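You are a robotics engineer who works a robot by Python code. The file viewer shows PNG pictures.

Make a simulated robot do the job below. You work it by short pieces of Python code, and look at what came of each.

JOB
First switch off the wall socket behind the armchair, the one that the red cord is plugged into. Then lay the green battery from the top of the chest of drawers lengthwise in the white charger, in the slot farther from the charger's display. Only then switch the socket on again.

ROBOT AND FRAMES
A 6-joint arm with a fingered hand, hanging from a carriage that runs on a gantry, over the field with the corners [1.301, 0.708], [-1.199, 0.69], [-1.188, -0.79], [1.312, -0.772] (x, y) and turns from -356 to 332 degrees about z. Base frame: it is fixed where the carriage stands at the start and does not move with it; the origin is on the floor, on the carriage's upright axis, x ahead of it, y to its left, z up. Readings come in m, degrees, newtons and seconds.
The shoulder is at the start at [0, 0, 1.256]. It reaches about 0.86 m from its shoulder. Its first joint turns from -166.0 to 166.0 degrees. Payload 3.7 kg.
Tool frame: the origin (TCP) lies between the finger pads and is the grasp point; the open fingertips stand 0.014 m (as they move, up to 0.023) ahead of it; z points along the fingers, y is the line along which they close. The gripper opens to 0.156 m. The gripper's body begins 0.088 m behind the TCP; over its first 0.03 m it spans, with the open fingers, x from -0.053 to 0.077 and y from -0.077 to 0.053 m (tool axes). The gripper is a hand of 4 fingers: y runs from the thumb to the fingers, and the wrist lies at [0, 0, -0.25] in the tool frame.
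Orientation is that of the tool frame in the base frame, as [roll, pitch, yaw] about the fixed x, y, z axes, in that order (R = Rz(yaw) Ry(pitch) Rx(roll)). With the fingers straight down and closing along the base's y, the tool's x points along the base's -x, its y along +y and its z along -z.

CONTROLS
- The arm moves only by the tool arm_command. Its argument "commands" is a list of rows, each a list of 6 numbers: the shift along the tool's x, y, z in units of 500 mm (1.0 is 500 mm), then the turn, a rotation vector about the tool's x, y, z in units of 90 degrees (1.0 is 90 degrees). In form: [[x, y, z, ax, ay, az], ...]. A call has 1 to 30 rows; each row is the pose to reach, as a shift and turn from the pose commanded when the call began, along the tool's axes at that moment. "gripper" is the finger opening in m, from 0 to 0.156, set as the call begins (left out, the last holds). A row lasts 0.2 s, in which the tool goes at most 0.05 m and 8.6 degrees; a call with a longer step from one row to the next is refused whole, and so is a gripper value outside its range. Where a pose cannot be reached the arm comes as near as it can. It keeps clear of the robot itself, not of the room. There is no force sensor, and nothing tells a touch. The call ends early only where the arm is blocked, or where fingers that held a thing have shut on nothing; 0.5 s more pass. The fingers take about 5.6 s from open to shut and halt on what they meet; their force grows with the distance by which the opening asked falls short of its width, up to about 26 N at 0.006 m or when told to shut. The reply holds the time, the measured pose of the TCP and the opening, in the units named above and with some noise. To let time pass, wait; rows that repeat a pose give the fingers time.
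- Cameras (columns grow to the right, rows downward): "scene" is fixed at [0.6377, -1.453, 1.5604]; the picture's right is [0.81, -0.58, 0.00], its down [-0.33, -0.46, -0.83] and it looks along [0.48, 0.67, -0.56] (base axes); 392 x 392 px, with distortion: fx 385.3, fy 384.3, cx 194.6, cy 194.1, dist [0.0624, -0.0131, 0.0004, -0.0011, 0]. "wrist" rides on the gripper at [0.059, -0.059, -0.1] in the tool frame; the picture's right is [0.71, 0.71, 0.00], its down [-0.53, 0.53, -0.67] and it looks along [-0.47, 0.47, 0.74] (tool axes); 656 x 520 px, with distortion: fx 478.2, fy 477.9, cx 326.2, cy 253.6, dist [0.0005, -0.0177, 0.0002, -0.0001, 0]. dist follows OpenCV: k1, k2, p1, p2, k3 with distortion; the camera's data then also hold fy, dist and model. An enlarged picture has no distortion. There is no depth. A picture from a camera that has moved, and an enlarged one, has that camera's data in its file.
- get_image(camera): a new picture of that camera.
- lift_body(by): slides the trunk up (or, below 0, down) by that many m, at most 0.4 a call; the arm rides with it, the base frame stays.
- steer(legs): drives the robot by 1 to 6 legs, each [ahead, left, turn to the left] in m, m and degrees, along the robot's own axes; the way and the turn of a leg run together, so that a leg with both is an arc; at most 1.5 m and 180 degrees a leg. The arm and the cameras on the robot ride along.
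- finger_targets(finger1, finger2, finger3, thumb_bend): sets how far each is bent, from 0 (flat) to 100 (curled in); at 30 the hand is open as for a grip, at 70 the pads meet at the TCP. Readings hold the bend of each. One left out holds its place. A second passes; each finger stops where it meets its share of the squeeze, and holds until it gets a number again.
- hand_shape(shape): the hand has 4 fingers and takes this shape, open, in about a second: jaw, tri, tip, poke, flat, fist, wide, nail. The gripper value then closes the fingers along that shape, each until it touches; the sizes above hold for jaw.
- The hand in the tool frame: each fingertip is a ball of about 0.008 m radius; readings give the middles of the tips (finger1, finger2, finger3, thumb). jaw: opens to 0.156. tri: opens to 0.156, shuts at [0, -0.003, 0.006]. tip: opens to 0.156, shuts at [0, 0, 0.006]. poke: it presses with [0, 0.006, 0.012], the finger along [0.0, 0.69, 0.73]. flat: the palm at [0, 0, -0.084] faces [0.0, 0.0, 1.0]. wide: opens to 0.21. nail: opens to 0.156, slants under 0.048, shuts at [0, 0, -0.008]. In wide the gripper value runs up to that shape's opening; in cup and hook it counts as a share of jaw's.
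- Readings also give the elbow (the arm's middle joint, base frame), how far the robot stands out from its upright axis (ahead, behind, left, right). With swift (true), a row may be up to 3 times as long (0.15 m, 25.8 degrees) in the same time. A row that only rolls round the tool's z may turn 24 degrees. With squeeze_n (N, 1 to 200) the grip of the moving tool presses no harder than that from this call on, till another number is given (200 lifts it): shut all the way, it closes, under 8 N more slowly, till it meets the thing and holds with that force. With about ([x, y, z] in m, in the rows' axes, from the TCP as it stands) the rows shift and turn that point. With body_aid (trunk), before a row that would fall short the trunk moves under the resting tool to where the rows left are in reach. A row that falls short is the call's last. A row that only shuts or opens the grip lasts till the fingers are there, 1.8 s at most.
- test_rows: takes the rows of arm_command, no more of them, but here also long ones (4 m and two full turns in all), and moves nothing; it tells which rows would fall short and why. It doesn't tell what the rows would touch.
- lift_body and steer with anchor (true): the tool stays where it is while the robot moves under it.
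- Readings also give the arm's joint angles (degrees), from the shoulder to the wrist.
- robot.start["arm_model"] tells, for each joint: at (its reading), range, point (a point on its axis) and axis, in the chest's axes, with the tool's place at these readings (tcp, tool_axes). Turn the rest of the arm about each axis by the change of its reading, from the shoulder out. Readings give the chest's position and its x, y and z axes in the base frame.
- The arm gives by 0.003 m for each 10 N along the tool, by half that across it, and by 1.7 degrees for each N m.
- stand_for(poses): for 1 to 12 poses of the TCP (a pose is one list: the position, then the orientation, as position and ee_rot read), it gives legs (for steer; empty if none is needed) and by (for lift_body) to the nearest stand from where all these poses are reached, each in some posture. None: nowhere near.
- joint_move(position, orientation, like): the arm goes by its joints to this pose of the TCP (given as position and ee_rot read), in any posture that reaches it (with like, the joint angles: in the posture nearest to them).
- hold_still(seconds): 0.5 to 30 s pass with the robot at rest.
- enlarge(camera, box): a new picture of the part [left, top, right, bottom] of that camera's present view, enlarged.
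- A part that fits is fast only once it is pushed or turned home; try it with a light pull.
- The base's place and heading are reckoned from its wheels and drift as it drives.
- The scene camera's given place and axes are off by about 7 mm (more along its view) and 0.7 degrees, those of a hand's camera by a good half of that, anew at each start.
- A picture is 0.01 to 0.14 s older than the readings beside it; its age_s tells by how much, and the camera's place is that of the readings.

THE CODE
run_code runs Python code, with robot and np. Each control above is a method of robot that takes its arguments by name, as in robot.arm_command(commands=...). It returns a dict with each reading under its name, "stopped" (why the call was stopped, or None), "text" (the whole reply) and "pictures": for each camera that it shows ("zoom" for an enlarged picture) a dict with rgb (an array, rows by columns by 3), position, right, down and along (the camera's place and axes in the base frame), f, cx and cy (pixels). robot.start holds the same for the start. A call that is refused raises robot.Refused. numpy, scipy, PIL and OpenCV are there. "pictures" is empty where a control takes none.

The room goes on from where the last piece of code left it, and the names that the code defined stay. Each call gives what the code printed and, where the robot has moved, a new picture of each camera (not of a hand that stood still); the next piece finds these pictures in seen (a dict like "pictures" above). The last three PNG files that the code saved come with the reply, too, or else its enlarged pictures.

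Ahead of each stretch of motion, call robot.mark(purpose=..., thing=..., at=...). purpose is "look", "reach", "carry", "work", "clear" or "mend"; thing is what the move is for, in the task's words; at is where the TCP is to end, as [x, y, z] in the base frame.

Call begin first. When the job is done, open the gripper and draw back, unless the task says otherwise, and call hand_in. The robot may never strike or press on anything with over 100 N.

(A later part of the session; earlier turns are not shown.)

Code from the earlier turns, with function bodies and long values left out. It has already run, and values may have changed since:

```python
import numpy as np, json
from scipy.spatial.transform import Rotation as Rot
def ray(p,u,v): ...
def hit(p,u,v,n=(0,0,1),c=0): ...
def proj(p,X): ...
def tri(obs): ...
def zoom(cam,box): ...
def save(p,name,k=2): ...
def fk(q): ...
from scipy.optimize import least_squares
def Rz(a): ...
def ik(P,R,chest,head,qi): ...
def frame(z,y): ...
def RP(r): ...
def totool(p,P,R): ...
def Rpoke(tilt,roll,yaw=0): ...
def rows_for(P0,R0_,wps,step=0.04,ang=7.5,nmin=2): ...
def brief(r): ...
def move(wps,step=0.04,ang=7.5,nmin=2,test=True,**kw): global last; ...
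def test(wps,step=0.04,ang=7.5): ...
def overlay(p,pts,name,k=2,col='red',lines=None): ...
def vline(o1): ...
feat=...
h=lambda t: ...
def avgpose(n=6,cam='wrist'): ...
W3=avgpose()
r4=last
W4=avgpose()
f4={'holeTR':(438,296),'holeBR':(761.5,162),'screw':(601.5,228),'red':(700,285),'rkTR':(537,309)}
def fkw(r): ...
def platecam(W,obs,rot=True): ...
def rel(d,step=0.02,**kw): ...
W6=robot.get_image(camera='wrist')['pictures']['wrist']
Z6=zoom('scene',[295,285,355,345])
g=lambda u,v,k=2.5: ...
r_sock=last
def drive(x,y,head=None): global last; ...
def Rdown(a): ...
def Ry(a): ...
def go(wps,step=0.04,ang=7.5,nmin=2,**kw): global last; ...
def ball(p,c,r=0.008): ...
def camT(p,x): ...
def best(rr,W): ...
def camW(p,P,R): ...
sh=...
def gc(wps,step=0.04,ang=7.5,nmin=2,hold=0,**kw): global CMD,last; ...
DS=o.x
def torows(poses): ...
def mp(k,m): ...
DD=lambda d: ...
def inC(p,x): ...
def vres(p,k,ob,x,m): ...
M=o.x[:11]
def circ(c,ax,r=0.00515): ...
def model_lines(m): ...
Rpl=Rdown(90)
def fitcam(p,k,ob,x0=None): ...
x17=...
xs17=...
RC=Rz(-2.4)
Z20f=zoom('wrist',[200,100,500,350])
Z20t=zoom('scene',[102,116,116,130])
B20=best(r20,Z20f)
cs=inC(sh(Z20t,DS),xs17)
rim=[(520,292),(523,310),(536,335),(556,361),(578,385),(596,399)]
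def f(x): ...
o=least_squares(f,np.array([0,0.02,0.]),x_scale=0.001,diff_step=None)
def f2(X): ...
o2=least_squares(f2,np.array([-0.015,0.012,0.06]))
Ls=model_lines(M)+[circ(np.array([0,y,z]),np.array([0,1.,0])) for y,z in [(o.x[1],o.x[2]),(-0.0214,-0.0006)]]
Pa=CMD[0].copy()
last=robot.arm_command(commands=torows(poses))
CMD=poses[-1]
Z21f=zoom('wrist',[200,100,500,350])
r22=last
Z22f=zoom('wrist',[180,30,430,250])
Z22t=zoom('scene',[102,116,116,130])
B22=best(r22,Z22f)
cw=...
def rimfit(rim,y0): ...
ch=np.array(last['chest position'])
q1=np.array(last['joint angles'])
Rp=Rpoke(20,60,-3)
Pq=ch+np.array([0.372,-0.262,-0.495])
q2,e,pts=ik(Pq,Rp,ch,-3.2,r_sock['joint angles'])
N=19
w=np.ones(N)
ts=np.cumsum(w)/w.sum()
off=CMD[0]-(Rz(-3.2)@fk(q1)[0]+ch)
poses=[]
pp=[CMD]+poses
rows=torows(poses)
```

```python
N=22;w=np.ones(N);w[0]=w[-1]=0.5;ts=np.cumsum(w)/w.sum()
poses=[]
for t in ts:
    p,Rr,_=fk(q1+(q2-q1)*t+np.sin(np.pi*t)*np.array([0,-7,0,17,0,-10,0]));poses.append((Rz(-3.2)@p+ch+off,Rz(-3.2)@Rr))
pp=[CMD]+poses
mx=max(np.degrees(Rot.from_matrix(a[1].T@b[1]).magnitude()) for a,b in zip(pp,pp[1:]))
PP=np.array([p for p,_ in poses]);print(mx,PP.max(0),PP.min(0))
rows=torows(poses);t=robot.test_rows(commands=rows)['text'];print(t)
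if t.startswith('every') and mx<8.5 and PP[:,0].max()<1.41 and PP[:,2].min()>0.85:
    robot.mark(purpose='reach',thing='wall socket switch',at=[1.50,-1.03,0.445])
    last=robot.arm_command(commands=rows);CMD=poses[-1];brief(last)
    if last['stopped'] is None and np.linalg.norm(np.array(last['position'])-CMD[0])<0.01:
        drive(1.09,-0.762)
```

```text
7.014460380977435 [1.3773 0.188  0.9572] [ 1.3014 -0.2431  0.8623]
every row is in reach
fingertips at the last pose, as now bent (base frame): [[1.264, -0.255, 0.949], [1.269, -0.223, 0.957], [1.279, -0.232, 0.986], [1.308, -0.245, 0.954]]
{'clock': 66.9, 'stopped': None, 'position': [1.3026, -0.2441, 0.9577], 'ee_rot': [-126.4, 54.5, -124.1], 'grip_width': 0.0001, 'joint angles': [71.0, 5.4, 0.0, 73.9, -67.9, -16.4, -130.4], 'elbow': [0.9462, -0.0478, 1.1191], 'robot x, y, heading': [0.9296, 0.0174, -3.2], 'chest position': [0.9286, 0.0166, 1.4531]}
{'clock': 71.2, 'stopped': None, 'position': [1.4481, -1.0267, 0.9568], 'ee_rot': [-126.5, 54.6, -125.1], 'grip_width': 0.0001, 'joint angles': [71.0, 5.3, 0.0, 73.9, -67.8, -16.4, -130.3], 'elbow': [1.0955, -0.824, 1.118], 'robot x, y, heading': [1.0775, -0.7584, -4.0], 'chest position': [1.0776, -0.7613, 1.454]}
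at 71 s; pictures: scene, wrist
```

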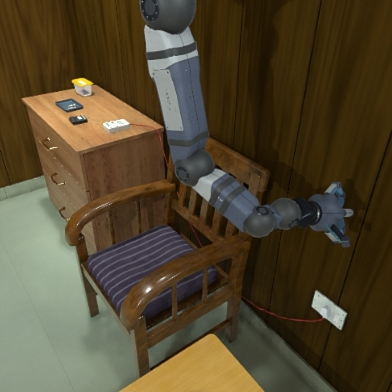

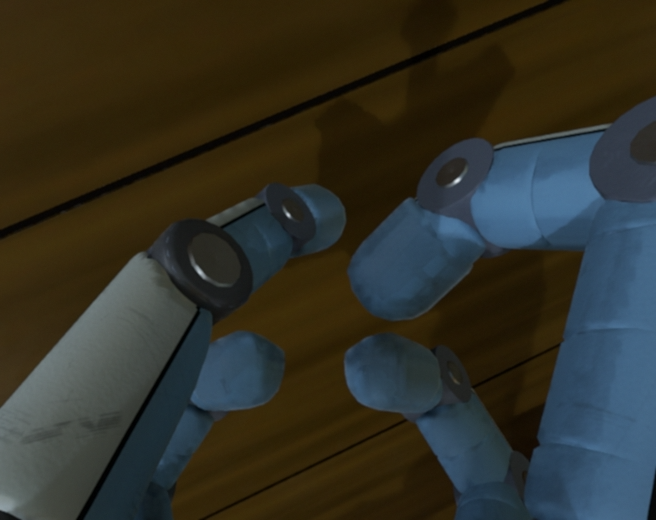

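```python
last=robot.lift_body(by=-0.4);brief(last)
r23=last
W23=robot.get_image(camera='wrist')['pictures']['wrist'];save(W23,'a.png',2)
```

```text
{'clock': 76.5, 'stopped': None, 'position': [1.4477, -1.0261, 0.5582], 'ee_rot': [-126.5, 54.6, -125.0], 'grip_width': 0.0001, 'joint angles': [70.9, 5.3, 0.0, 73.9, -67.8, -16.4, -130.3], 'elbow': [1.095, -0.8264, 0.7218], 'robot x, y, heading': [1.0775, -0.7587, -4.0], 'chest position': [1.0774, -0.7622, 1.0537]}
at 77 s; pictures: scene, wrist, a.png
```

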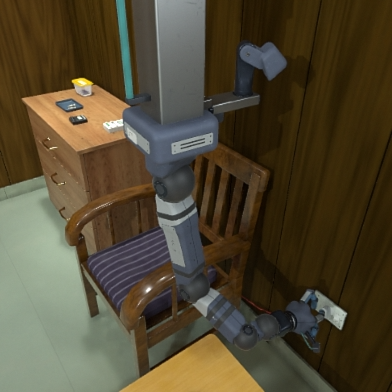

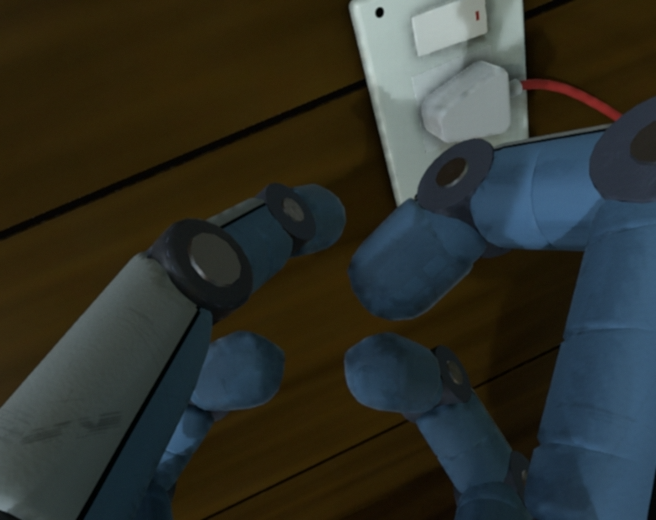

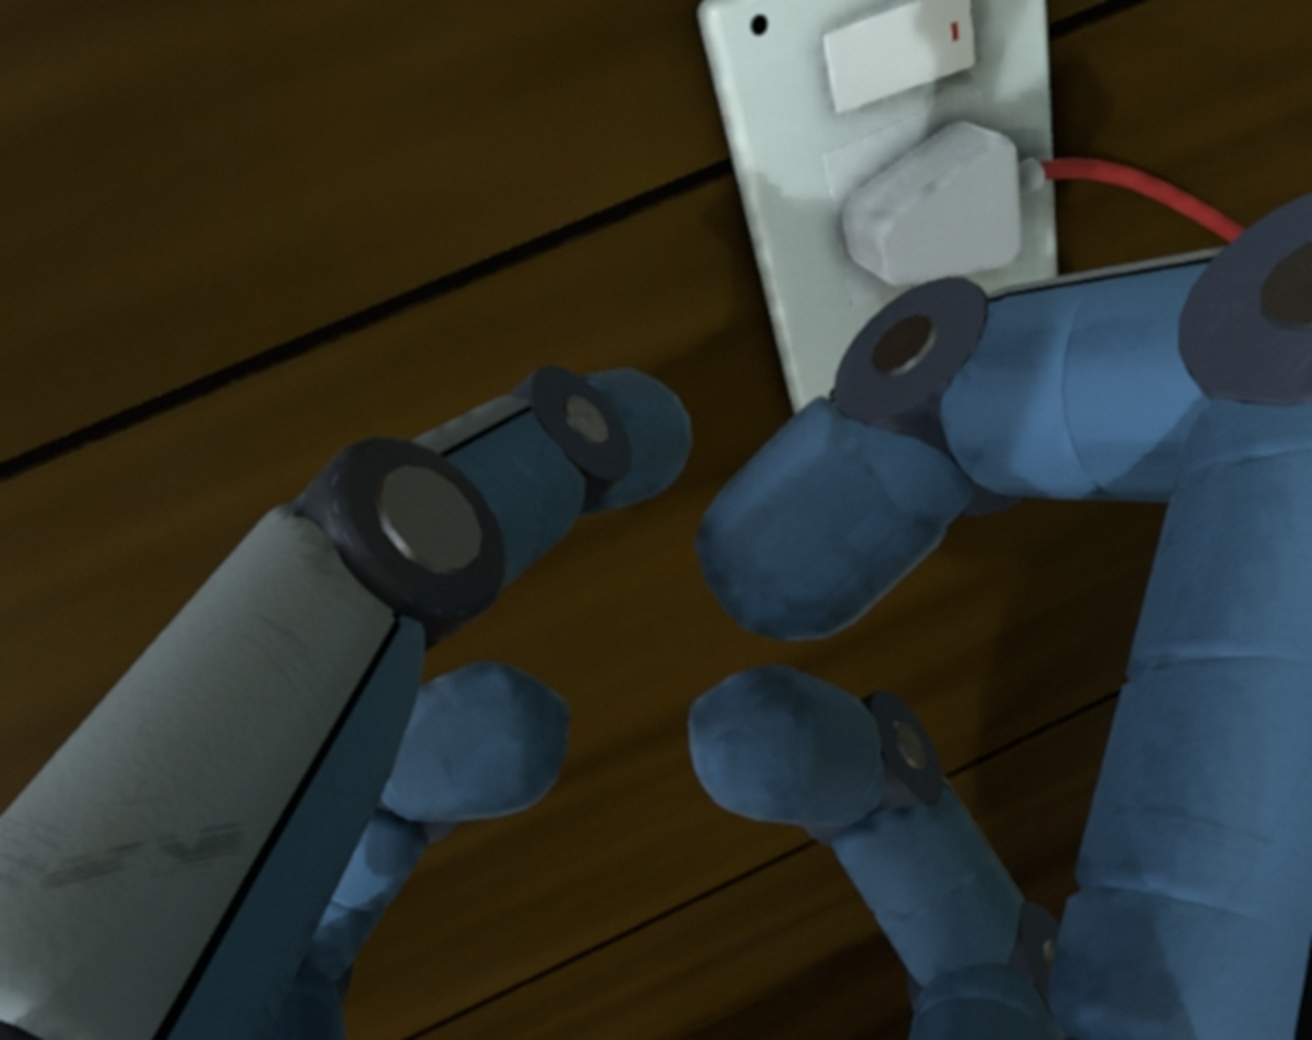

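```python
print('now',hit(W23,*h((759,24.5)),c=0.483),hit(W23,*h((955,31)),c=0.4372))
print('before',hit(W4,*h(f4['holeTR']),(1,0,0),1.5655),hit(W3,*h(feat['holeTR'][0]),(1,0,0),1.5655))
print('now at x',hit(W23,*h((759,24.5)),(1,0,0),1.5655),hit(W23,*h((955,31)),(1,0,0),1.5585))
B23=best(r23,W23);CMD=B23
Rp2=Rpoke(25,60,-3)
for Pq in [(1.50,-1.032,0.445),(1.55,-1.031,0.44)]:
    q,e,pts=ik(Pq,Rp2,(1.0774,-0.762,0.964),-4,r4['joint angles']);print(q.round(0),round(e,4),pts[3:6])
for rr in (r4,r_sock): print((Rz(-2.3)@fk(np.array(rr['joint angles']))[2].T).T[3:6]+rr['chest position'])
```

```text
now [ 1.5661 -1.0466  0.483 ] [ 1.5604 -1.0298  0.4372]
before [ 1.5655 -1.0456  0.4831] [ 1.5655 -1.0469  0.4843]
now at x [ 1.5655 -1.0468  0.4832] [ 1.5585 -1.0304  0.4384]
[  60.   11.    0.   66.  -56.  -18. -132.] 0.0 [[ 1.1215 -0.8508  0.6376]
 [ 1.2013 -1.0117  0.56  ]
 [ 1.2734 -1.0202  0.5507]]
[  51.   16.    0.   57.  -47.  -14. -133.] 0.0 [[ 1.152  -0.8684  0.6486]
 [ 1.2521 -1.0113  0.5599]
 [ 1.3234 -1.0192  0.5457]]
[[ 1.1291 -0.8493  0.6346]
 [ 1.1981 -1.016   0.559 ]
 [ 1.2705 -1.0237  0.5513]]
[[ 1.1145 -0.8312  0.6307]
 [ 1.1651 -1.0126  0.5776]
 [ 1.238  -1.0188  0.5751]]
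at 77 s; pictures: none, as the robot has not moved
```

```python
if gc([([1.503,-1.032,0.532],Rp2)],0.025) is not None:
    last=robot.lift_body(by=-0.09);brief(last)
    W24=robot.get_image(camera='wrist')['pictures']['wrist'];CMD=best(last,W24)
    if last['stopped'] is None: gc([([1.532,-1.032,0.4415],Rp2)],0.015)
r25=last
W25=robot.get_image(camera='wrist')['pictures']['wrist'];save(W25,'a.png',2)
Z25=zoom('scene',[295,285,355,345]);save(Z25,'b.png',2)
```

```text
{'clock': 77.8, 'stopped': None, 'position': [1.505, -1.032, 0.5326], 'ee_rot': [-133.1, 51.7, -129.3], 'grip_width': 0.0001, 'joint angles': [58.7, 11.5, 0.0, 64.6, -55.0, -17.5, -132.6], 'elbow': [1.1265, -0.8508, 0.7277], 'robot x, y, heading': [1.0775, -0.7587, -4.0], 'chest position': [1.0773, -0.762, 1.0537]}
[[0.0229, 0.0011, -0.0317], [-0.0001, 0.0227, -0.0322], [-0.023, -0.0003, -0.0314], [-0.0003, -0.0006, 0.0069]] [76.0, 76.0, 76.0, 91.0]
{'clock': 79.5, 'stopped': None, 'position': [1.5049, -1.0311, 0.4428], 'ee_rot': [-132.9, 51.7, -129.3], 'grip_width': 0.0001, 'joint angles': [58.7, 11.5, 0.0, 64.6, -55.0, -17.5, -132.5], 'elbow': [1.1237, -0.8514, 0.6369], 'robot x, y, heading': [1.0775, -0.7587, -4.0], 'chest position': [1.0767, -0.7615, 0.9637]}
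{'clock': 80.5, 'stopped': None, 'position': [1.5328, -1.0331, 0.4415], 'ee_rot': [-133.0, 51.7, -128.8], 'grip_width': 0.0001, 'joint angles': [54.2, 14.9, 0.0, 59.4, -51.0, -15.6, -133.4], 'elbow': [1.142, -0.8654, 0.6454], 'robot x, y, heading': [1.0775, -0.7586, -4.0], 'chest position': [1.0766, -0.7613, 0.9637]}
[[0.0229, 0.0011, -0.0317], [-0.0001, 0.0227, -0.0322], [-0.023, -0.0003, -0.0314], [-0.0003, -0.0006, 0.0069]] [76.0, 76.0, 76.0, 91.0]
at 80 s; pictures: scene, wrist, a.png, b.png
```

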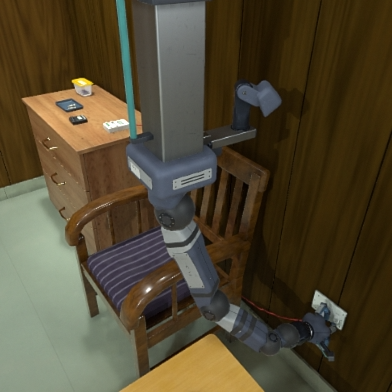

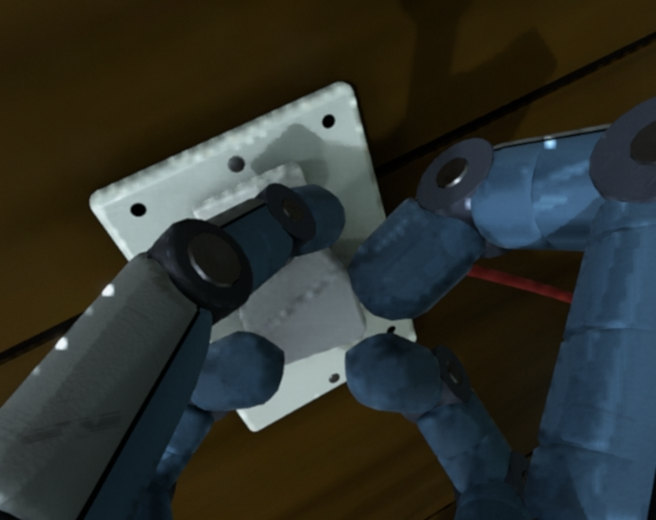

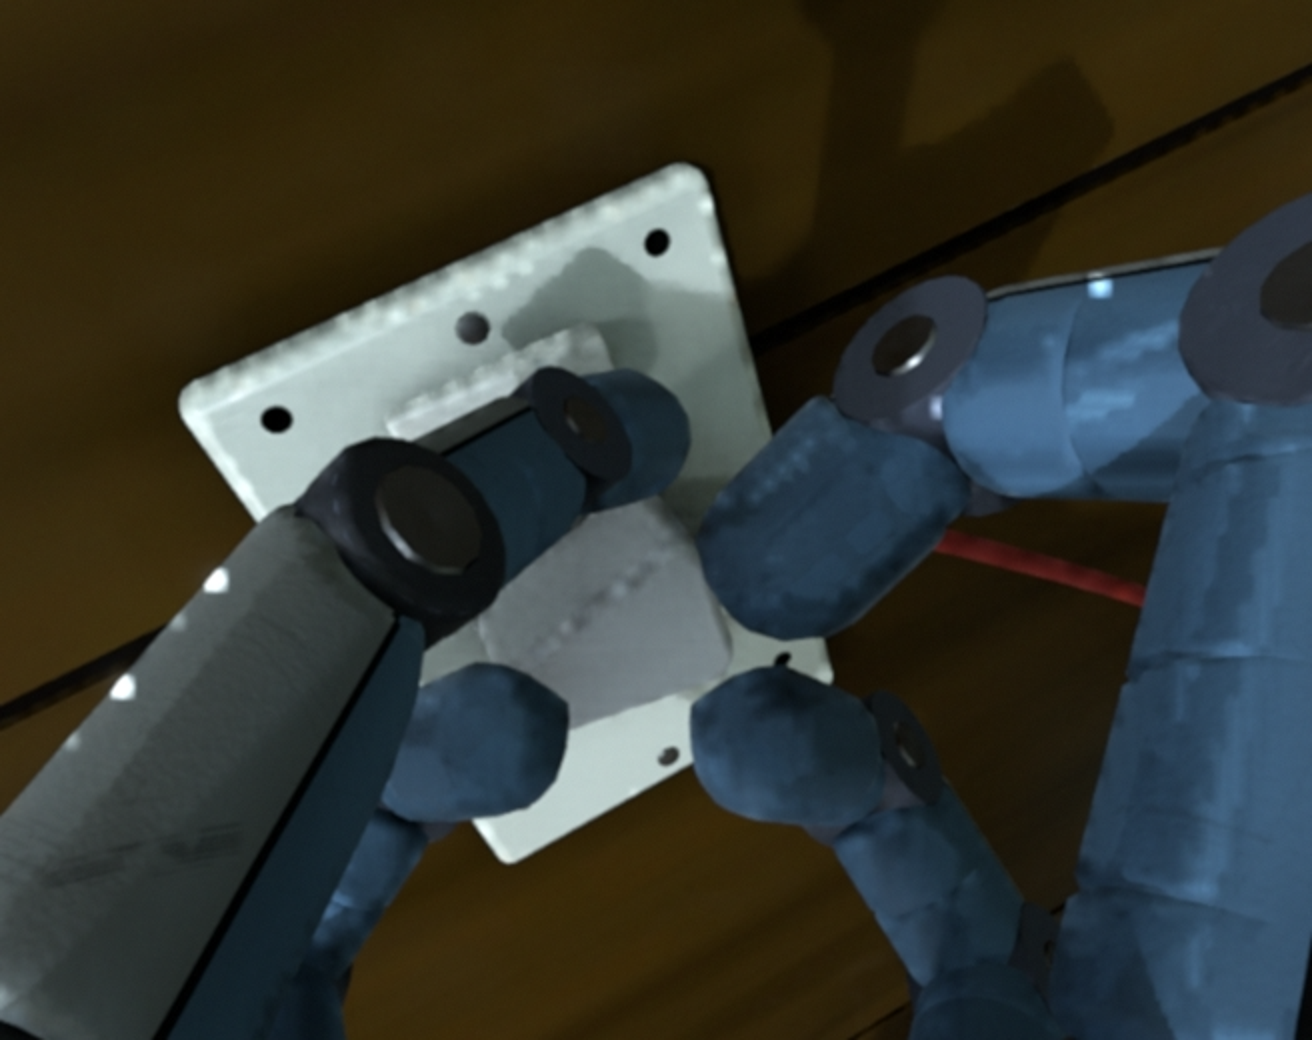

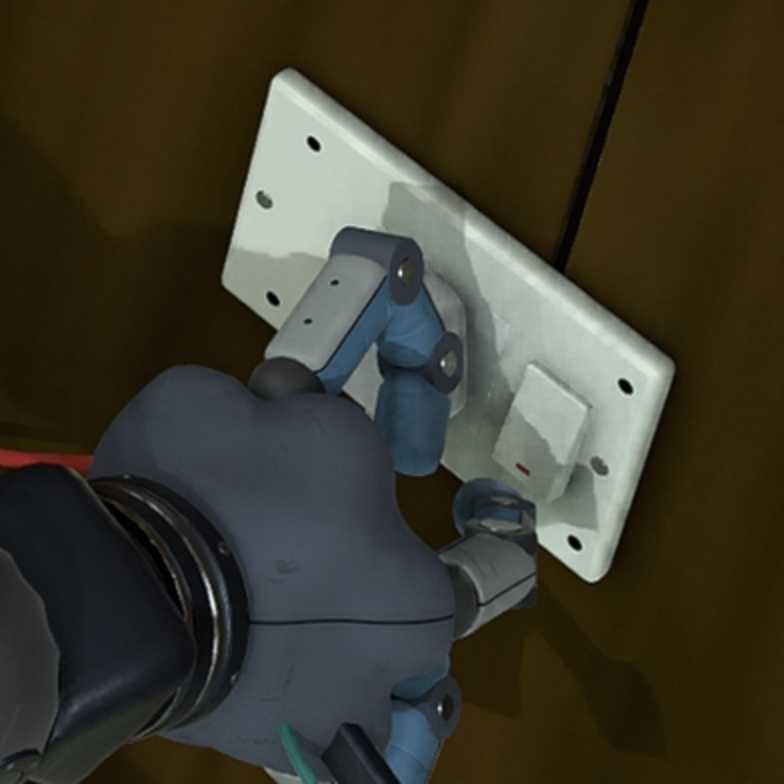

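```python
Wc25,x25=platecam(W25,dict(holeTR=(276.5,419),holeBR=(657,242),screw=(472,328),screwL=(668,755.5)))
print('tip',tri([(Wc25,*h((633,434))),(Z25,*h((485,508)))]))
Wc6,x6=platecam(W6,dict(holeTR=(440,376.5),holeBR=(849.5,204.5),holeTL=(645,793),holeBL=(923.5,662)))
print('tip at first press',tri([(Wc6,*h((640,444))),(Z6,*h((527,420)))]))
P,R=RP(r25);print((R@np.array(r25['fingertips']).T).T+P+x25[:3])
```

```text
shift [-0.0165  0.0044 -0.0033] rot [-0.8152  0.3709 -0.2234] res [-2.  -0.4 -1.1  1.4  2.4 -0.4  1.  -0.7 -1.4  0.6 -0.4]
tip (array([ 1.5262, -1.0286,  0.4344]), array([0.0001, 0.0001]))
shift [-0.015   0.0036 -0.0039] rot [-0.8794  0.4826 -0.0383] res [-0.9 -0.9  0.3  1.4  0.4  0.4  0.5 -1.1 -1.5  0.8 -0.1]
tip at first press (array([ 1.5402, -1.0259,  0.4571]), array([0.0003, 0.0003]))
[[ 1.4785 -1.0375  0.4332]
 [ 1.4833 -1.0074  0.4416]
 [ 1.4968 -1.0165  0.4697]
 [ 1.5228 -1.0293  0.4358]]
at 80 s; pictures: none, as the robot has not moved
```

```python
robot.mark(purpose='work',thing='wall socket switch (on)',at=[1.548,-1.031,0.4425])
gc([(CMD[0]+[0.008,0.001,0.001],Rp2),(CMD[0]+[0.0163,0.001,0.001],Rp2)],0.005)
save(zoom('scene',[295,285,355,345]),'a.png',2)
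save(zoom('scene',[98,108,134,144]),'b.png',2)
```

```text
{'clock': 81.8, 'stopped': None, 'position': [1.5484, -1.0317, 0.4417], 'ee_rot': [-133.0, 51.7, -128.8], 'grip_width': 0.0001, 'joint angles': [51.6, 16.4, 0.0, 57.4, -48.5, -14.7, -133.4], 'elbow': [1.1514, -0.8716, 0.651], 'robot x, y, heading': [1.0775, -0.7587, -4.0], 'chest position': [1.0765, -0.7615, 0.9637]}
[[0.0229, 0.0011, -0.0317], [-0.0001, 0.0227, -0.0322], [-0.023, -0.0003, -0.0314], [-0.0004, 0.001, 0.0061]] [76.0, 76.0, 76.0, 92.0]
at 82 s; pictures: scene, wrist, a.png, b.png
```

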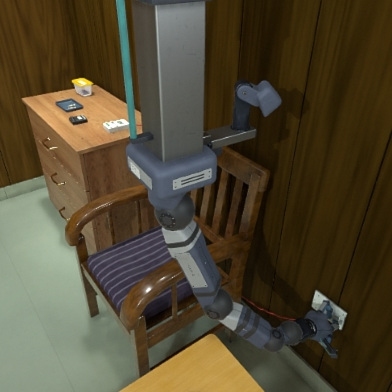

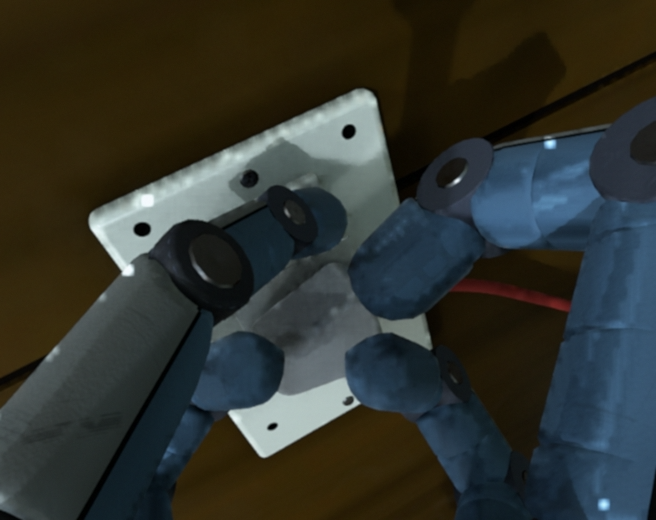

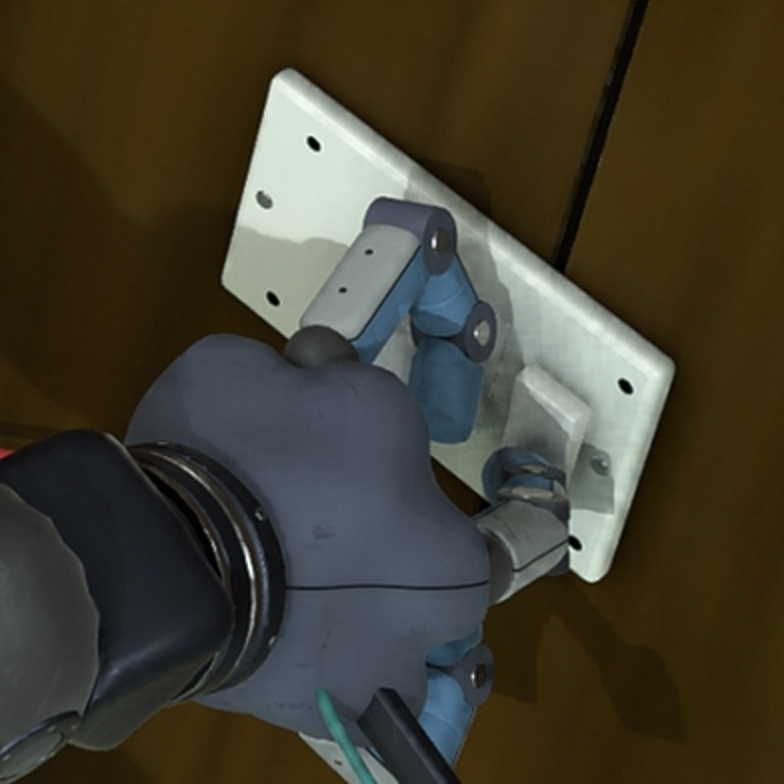

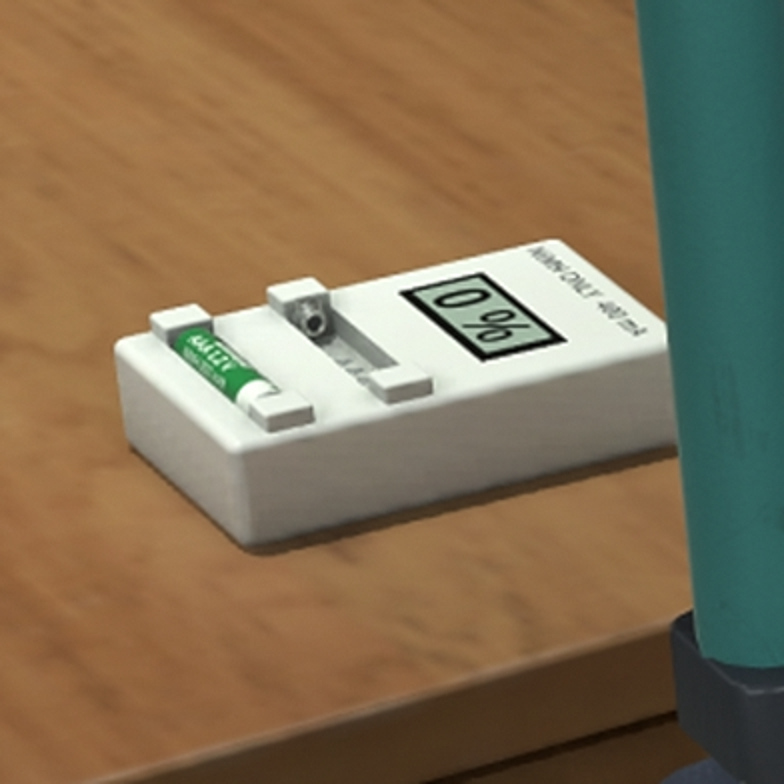

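```python
robot.mark(purpose='clear',thing='wall socket switch',at=[1.46,-1.032,0.69])
gc([(CMD[0]+[-0.025,0,0.003],Rp2),([1.46,-1.032,0.49],Rp2)],0.03)
last=robot.lift_body(by=0.2);brief(last)
last=robot.hand_shape(shape='jaw');brief(last)
save(zoom('scene',[295,275,365,345]),'a.png',2)
save(zoom('scene',[98,108,134,144]),'b.png',2)
save(zoom('scene',[40,70,110,140]),'c.png',1)
```

```text
{'clock': 83.3, 'stopped': None, 'position': [1.4595, -1.0306, 0.4914], 'ee_rot': [-133.1, 51.7, -129.0], 'grip_width': 0.0001, 'joint angles': [67.9, 7.0, 0.0, 83.1, -69.3, -25.1, -119.9], 'elbow': [1.101, -0.8341, 0.6337], 'robot x, y, heading': [1.0775, -0.7587, -4.0], 'chest position': [1.0766, -0.7612, 0.9637]}
[[0.0229, 0.0011, -0.0317], [-0.0001, 0.0227, -0.0322], [-0.023, -0.0003, -0.0314], [-0.0002, 0.0011, 0.0061]] [76.0, 76.0, 76.0, 91.0]
{'clock': 86.2, 'stopped': None, 'position': [1.4602, -1.0305, 0.6907], 'ee_rot': [-133.0, 51.6, -128.8], 'grip_width': 0.0001, 'joint angles': [67.9, 7.1, 0.0, 82.9, -69.4, -25.0, -120.0], 'elbow': [1.1024, -0.833, 0.8332], 'robot x, y, heading': [1.0775, -0.7587, -4.0], 'chest position': [1.0781, -0.7607, 1.1644]}
{'clock': 87.1, 'stopped': None, 'position': [1.4602, -1.0305, 0.691], 'ee_rot': [-133.0, 51.6, -128.8], 'grip_width': 0.1508, 'joint angles': [68.0, 7.0, 0.0, 83.0, -69.4, -25.0, -120.0], 'elbow': [1.1024, -0.833, 0.8332], 'robot x, y, heading': [1.0775, -0.7587, -4.0], 'chest position': [1.0781, -0.7608, 1.1644]}
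at 87 s; pictures: scene, wrist, a.png, b.png, c.png
```

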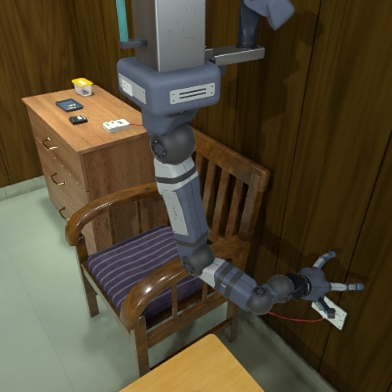

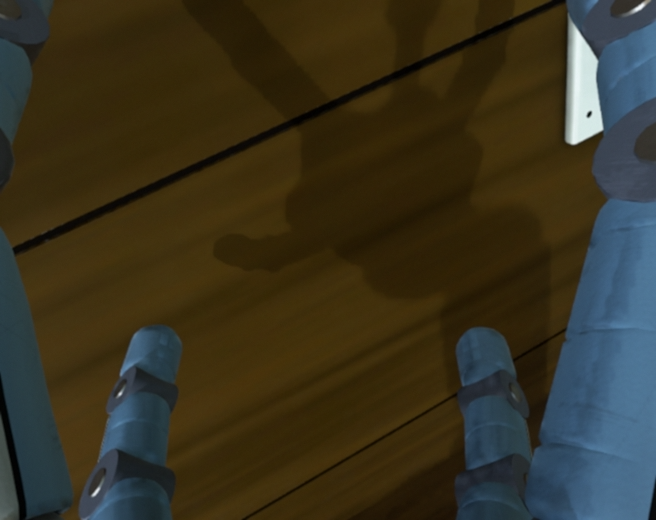

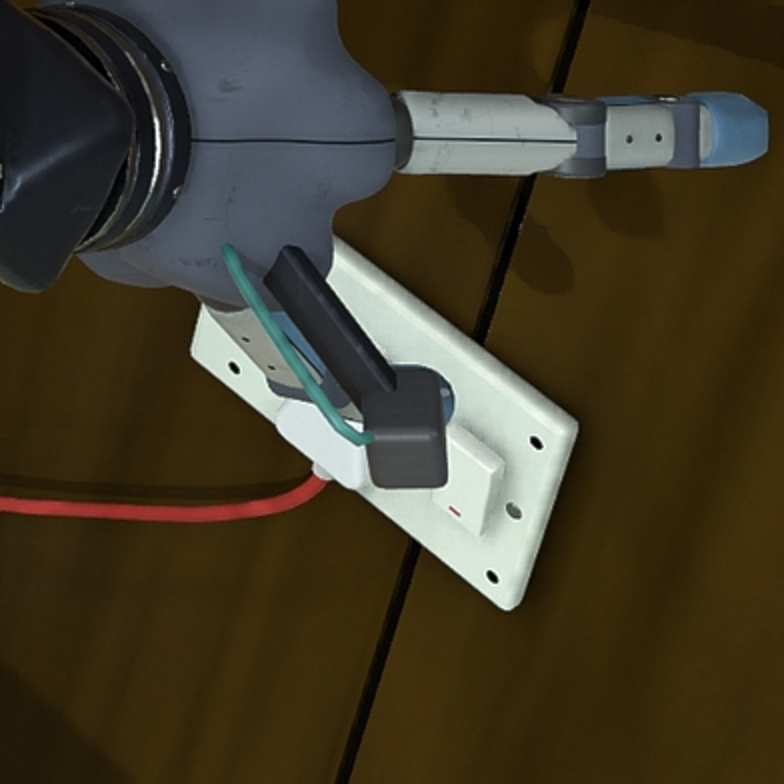

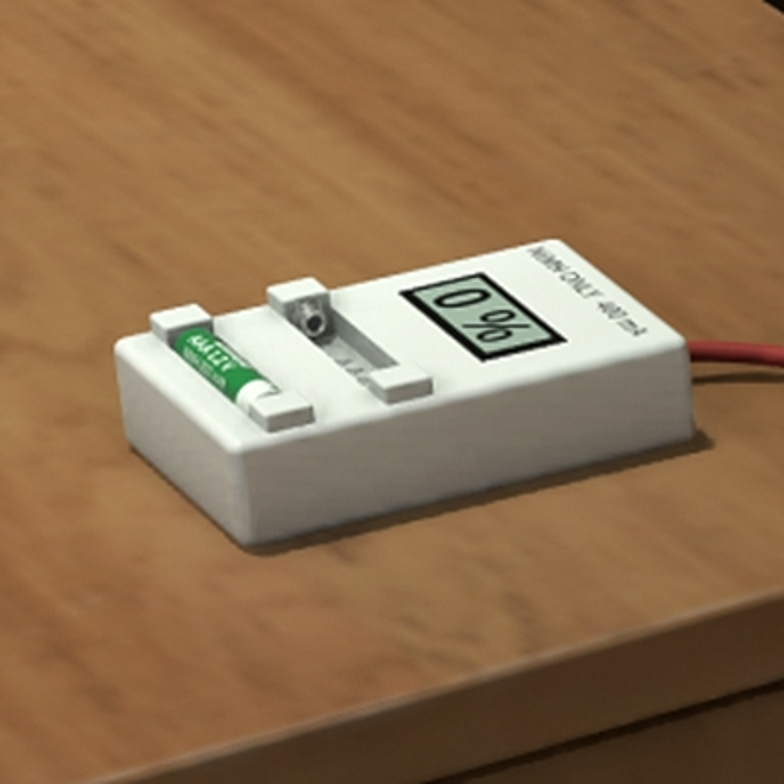

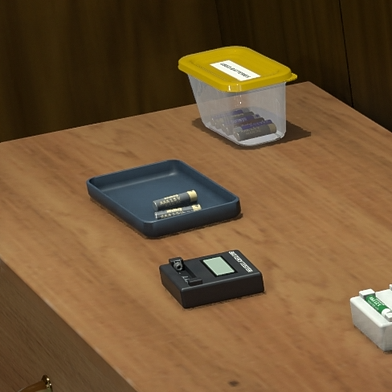

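Request:
hand_in()

```text
Handed in.
```

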